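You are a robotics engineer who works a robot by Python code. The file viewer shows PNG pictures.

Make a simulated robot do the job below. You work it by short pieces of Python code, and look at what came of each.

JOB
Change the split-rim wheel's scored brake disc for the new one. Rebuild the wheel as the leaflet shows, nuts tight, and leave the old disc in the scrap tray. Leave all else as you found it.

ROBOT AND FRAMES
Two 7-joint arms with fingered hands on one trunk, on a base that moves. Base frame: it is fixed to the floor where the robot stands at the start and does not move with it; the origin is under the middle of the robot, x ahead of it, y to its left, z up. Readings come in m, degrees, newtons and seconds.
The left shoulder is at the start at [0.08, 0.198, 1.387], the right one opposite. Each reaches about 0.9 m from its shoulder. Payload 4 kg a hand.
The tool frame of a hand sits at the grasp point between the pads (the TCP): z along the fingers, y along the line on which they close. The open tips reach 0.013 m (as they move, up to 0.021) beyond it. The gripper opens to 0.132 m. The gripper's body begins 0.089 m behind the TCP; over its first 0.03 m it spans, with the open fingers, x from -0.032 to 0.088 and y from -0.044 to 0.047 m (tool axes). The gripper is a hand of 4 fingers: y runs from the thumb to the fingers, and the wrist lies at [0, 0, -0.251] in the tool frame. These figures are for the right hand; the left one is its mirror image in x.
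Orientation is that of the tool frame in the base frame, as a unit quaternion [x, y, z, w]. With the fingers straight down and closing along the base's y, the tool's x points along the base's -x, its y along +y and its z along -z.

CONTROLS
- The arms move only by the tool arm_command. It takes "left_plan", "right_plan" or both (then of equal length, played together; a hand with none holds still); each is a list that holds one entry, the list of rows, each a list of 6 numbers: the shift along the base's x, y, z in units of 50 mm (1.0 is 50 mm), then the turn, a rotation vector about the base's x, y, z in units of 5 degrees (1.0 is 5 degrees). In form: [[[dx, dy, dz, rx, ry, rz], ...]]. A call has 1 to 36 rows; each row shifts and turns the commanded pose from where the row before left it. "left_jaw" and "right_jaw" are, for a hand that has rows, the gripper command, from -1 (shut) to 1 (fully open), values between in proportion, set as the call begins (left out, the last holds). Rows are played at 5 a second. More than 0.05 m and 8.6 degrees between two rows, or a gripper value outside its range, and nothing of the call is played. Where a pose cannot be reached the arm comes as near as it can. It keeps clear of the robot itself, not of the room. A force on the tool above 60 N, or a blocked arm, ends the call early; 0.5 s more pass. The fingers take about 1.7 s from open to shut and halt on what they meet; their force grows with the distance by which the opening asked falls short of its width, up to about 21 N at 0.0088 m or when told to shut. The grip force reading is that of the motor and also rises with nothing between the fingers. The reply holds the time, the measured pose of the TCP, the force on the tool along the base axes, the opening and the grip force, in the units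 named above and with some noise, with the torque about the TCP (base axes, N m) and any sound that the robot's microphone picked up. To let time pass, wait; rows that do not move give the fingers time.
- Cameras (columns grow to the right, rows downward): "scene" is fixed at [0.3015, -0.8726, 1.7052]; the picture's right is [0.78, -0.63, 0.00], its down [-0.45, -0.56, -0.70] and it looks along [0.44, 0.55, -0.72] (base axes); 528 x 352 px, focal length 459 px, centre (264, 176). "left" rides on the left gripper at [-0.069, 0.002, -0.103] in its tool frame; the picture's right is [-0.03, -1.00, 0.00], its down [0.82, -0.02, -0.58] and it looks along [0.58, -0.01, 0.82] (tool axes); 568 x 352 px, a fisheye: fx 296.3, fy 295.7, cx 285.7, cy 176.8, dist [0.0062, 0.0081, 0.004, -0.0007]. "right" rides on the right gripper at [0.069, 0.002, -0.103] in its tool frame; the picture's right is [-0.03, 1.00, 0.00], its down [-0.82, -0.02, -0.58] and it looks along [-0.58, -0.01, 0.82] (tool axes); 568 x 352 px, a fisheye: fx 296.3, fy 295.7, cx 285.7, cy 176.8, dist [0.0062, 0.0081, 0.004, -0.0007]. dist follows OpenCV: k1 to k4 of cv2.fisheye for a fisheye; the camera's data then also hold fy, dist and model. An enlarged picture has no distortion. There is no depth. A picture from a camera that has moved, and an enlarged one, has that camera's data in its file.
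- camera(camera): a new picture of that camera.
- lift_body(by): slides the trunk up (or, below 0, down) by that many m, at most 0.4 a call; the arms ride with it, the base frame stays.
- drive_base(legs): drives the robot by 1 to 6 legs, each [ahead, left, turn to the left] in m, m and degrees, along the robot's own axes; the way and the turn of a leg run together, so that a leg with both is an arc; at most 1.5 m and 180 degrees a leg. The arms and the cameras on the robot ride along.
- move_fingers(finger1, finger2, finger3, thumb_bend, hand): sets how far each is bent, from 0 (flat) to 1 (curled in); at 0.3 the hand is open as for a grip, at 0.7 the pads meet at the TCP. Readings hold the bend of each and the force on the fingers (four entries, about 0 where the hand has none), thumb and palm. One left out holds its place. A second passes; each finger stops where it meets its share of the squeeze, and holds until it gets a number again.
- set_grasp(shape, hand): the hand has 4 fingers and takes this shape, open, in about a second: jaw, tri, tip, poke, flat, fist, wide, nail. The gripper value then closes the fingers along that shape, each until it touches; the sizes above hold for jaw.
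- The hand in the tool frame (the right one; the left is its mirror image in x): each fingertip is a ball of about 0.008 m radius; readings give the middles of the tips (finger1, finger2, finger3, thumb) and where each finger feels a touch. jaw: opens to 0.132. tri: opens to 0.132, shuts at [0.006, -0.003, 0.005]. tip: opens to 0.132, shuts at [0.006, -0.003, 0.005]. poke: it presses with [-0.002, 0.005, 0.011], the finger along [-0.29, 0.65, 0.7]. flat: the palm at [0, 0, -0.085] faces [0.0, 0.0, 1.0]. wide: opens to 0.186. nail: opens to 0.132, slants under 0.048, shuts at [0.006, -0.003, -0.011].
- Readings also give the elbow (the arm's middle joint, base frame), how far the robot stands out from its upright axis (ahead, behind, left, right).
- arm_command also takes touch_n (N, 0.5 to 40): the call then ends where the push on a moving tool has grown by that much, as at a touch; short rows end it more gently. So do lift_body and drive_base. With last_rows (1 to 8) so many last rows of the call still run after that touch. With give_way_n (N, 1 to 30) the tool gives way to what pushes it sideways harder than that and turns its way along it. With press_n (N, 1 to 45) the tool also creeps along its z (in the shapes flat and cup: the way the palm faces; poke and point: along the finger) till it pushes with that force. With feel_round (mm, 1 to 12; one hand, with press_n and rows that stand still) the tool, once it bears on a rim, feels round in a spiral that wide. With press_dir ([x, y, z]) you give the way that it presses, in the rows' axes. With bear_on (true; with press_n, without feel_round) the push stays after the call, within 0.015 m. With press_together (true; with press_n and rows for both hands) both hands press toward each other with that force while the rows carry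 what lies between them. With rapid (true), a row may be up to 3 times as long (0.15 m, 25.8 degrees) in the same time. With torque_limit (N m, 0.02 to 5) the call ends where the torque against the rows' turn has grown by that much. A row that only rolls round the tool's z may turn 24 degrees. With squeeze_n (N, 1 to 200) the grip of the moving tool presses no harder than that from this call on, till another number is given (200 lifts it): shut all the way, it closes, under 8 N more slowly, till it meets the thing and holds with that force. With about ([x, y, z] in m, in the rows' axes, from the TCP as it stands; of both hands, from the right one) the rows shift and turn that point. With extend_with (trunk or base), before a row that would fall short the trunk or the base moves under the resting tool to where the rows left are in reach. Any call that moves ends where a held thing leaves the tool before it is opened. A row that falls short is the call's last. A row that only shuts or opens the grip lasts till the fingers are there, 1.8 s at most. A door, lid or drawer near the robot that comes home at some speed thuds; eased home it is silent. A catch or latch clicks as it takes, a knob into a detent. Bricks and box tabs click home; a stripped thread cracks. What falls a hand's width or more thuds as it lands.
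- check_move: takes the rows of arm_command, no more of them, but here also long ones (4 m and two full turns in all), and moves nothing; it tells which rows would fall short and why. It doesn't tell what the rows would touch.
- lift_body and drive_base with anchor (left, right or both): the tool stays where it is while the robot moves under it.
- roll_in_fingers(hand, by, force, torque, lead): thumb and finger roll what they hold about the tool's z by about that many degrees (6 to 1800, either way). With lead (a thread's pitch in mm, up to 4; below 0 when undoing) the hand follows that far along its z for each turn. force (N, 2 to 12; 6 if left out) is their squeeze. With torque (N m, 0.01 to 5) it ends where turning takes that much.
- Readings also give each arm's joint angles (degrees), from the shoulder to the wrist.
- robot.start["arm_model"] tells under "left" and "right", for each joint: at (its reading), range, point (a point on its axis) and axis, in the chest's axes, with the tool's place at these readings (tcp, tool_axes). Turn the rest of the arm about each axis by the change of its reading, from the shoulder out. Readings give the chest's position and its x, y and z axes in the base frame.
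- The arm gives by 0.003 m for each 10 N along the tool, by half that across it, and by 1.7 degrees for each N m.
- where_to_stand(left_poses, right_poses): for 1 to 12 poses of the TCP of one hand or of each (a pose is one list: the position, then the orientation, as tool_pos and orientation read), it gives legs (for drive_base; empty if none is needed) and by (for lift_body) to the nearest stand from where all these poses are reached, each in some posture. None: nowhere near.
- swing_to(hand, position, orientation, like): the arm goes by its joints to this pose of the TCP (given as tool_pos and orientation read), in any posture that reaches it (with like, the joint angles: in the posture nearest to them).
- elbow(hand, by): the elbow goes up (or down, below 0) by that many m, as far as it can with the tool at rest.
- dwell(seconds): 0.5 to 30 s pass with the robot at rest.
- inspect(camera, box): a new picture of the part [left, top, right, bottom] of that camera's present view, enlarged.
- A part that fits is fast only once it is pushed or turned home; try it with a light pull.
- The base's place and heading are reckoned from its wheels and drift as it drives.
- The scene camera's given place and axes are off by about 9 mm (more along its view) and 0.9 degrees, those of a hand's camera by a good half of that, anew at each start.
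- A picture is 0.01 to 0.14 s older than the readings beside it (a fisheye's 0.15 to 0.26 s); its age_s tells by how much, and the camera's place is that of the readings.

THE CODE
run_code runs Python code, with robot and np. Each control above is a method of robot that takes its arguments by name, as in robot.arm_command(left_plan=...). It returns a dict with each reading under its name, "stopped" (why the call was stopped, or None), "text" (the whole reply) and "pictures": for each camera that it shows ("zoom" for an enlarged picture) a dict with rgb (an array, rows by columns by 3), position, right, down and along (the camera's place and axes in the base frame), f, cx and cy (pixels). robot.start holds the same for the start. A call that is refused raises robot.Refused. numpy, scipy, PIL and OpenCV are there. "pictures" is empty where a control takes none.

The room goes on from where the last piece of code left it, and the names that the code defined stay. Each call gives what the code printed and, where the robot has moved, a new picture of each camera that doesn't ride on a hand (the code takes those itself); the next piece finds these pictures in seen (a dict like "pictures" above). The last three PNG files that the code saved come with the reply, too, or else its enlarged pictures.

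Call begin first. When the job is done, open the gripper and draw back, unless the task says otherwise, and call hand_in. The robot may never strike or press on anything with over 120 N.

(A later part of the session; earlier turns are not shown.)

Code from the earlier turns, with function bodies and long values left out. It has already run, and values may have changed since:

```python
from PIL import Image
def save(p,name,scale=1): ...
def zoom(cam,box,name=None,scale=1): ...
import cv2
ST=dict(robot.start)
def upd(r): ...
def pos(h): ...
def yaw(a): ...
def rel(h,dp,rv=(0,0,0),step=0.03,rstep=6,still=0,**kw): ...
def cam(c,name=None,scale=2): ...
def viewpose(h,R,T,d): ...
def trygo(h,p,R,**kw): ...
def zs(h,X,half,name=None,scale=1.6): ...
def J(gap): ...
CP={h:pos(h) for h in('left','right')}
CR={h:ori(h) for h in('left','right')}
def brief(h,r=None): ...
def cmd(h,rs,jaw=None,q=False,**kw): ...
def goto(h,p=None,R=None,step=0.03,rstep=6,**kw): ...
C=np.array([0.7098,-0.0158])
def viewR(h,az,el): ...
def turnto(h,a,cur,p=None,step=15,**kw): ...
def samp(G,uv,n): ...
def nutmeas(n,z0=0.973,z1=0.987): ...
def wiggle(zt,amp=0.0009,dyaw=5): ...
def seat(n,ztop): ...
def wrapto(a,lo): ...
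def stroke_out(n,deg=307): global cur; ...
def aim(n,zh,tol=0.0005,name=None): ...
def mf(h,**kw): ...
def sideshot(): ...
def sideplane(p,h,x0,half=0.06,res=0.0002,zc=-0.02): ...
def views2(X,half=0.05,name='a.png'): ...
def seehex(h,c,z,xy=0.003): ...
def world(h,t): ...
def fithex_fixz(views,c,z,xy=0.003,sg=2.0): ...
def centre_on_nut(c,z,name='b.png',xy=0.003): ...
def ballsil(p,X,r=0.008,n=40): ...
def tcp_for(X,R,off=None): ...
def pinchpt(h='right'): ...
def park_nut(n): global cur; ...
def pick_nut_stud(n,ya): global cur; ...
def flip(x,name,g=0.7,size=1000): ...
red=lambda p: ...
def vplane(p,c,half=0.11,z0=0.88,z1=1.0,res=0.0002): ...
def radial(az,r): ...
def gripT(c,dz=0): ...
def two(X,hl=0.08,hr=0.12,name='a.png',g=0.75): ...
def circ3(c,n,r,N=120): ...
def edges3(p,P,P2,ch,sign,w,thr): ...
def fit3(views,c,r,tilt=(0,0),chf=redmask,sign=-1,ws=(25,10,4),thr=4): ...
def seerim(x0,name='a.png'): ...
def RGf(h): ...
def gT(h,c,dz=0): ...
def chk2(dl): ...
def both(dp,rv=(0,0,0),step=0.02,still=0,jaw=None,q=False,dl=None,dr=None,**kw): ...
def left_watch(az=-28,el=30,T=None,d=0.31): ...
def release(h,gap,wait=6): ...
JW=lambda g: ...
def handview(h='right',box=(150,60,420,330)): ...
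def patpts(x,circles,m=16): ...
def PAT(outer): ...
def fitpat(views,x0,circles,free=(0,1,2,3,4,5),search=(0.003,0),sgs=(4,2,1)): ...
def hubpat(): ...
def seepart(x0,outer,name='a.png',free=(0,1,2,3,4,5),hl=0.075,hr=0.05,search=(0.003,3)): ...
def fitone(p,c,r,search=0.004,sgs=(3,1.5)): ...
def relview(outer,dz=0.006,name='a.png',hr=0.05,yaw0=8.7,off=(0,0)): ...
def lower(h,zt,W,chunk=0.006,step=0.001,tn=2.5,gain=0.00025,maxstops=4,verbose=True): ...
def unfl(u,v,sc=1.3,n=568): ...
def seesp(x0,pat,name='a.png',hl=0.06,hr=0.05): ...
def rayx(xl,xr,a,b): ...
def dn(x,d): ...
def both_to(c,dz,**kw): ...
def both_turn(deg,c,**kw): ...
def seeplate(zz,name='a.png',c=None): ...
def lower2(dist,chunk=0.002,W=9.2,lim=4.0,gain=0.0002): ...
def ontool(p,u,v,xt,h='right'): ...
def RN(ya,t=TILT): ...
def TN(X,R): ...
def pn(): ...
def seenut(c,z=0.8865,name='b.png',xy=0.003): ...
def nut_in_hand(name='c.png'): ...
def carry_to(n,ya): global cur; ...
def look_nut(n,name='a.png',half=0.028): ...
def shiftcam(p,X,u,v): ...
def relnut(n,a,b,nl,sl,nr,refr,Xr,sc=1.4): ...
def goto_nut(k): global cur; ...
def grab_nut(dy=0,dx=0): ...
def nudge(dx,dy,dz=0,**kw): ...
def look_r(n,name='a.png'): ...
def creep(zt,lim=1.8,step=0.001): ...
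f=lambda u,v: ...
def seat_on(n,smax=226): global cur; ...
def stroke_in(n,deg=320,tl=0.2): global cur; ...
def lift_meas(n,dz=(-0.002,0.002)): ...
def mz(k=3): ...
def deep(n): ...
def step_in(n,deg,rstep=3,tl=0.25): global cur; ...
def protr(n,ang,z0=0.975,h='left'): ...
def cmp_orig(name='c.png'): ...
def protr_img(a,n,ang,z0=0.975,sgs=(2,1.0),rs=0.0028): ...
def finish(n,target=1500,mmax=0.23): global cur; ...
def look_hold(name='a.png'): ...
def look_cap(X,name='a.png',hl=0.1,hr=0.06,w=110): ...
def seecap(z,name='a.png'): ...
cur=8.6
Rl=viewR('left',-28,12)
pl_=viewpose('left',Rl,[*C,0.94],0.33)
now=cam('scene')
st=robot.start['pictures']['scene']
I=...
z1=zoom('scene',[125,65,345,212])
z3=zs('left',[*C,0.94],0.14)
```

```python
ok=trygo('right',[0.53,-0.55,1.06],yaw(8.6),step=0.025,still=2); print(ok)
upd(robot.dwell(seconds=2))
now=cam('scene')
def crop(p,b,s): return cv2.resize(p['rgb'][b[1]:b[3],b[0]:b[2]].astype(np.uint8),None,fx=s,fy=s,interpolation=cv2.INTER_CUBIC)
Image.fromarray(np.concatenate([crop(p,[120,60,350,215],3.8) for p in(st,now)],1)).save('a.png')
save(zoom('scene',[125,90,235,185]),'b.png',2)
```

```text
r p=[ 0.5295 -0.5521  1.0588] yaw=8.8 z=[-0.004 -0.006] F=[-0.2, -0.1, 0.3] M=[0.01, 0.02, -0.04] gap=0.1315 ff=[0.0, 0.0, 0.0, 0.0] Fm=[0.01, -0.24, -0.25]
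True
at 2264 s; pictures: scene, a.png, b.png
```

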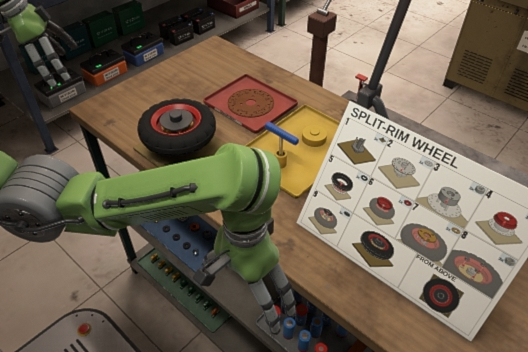

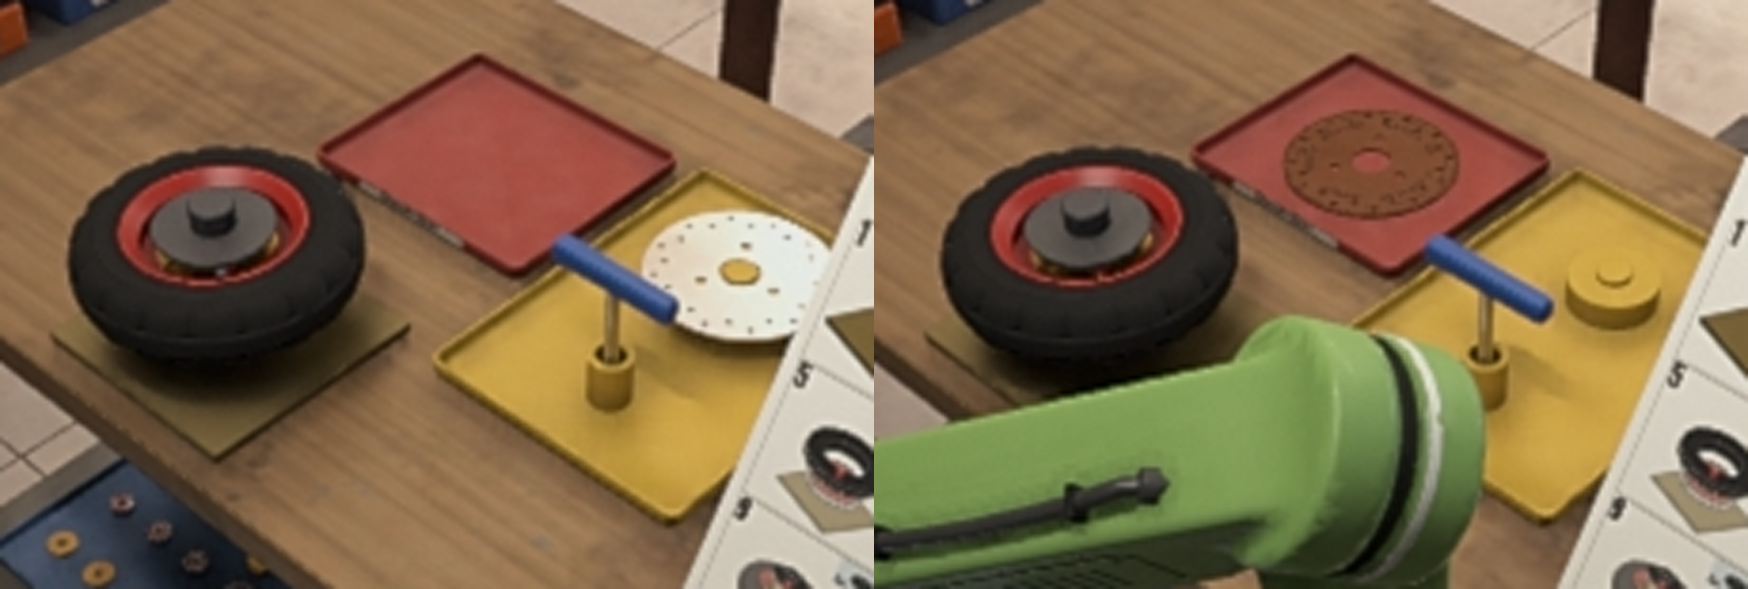

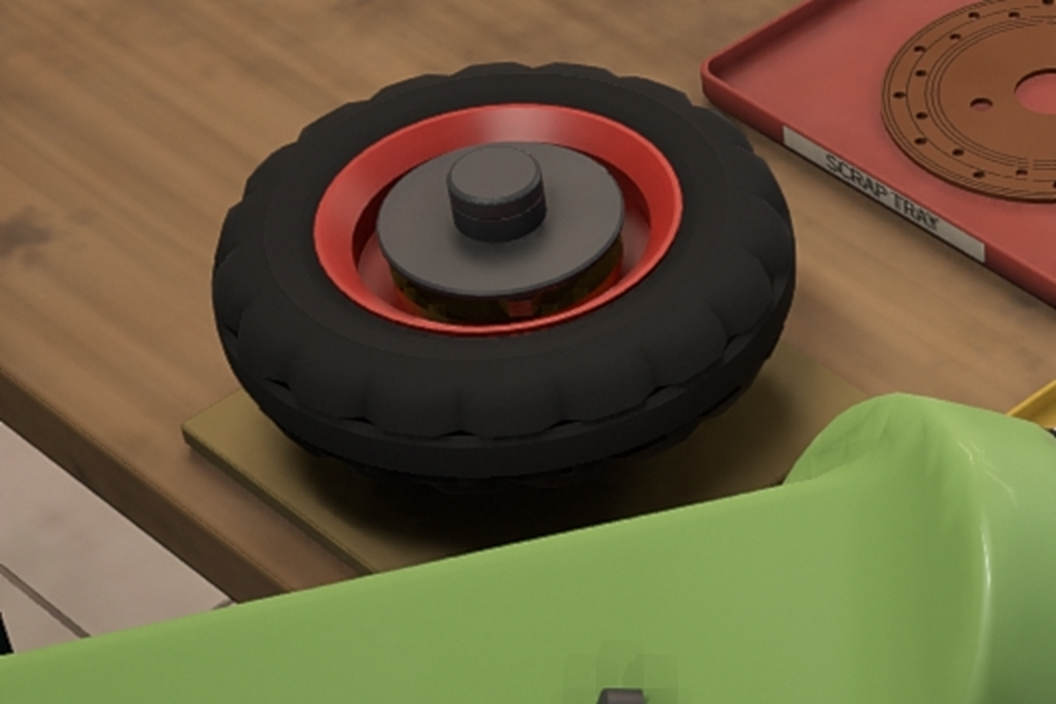

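Request:
hand_in()

```text
Handed in.
```

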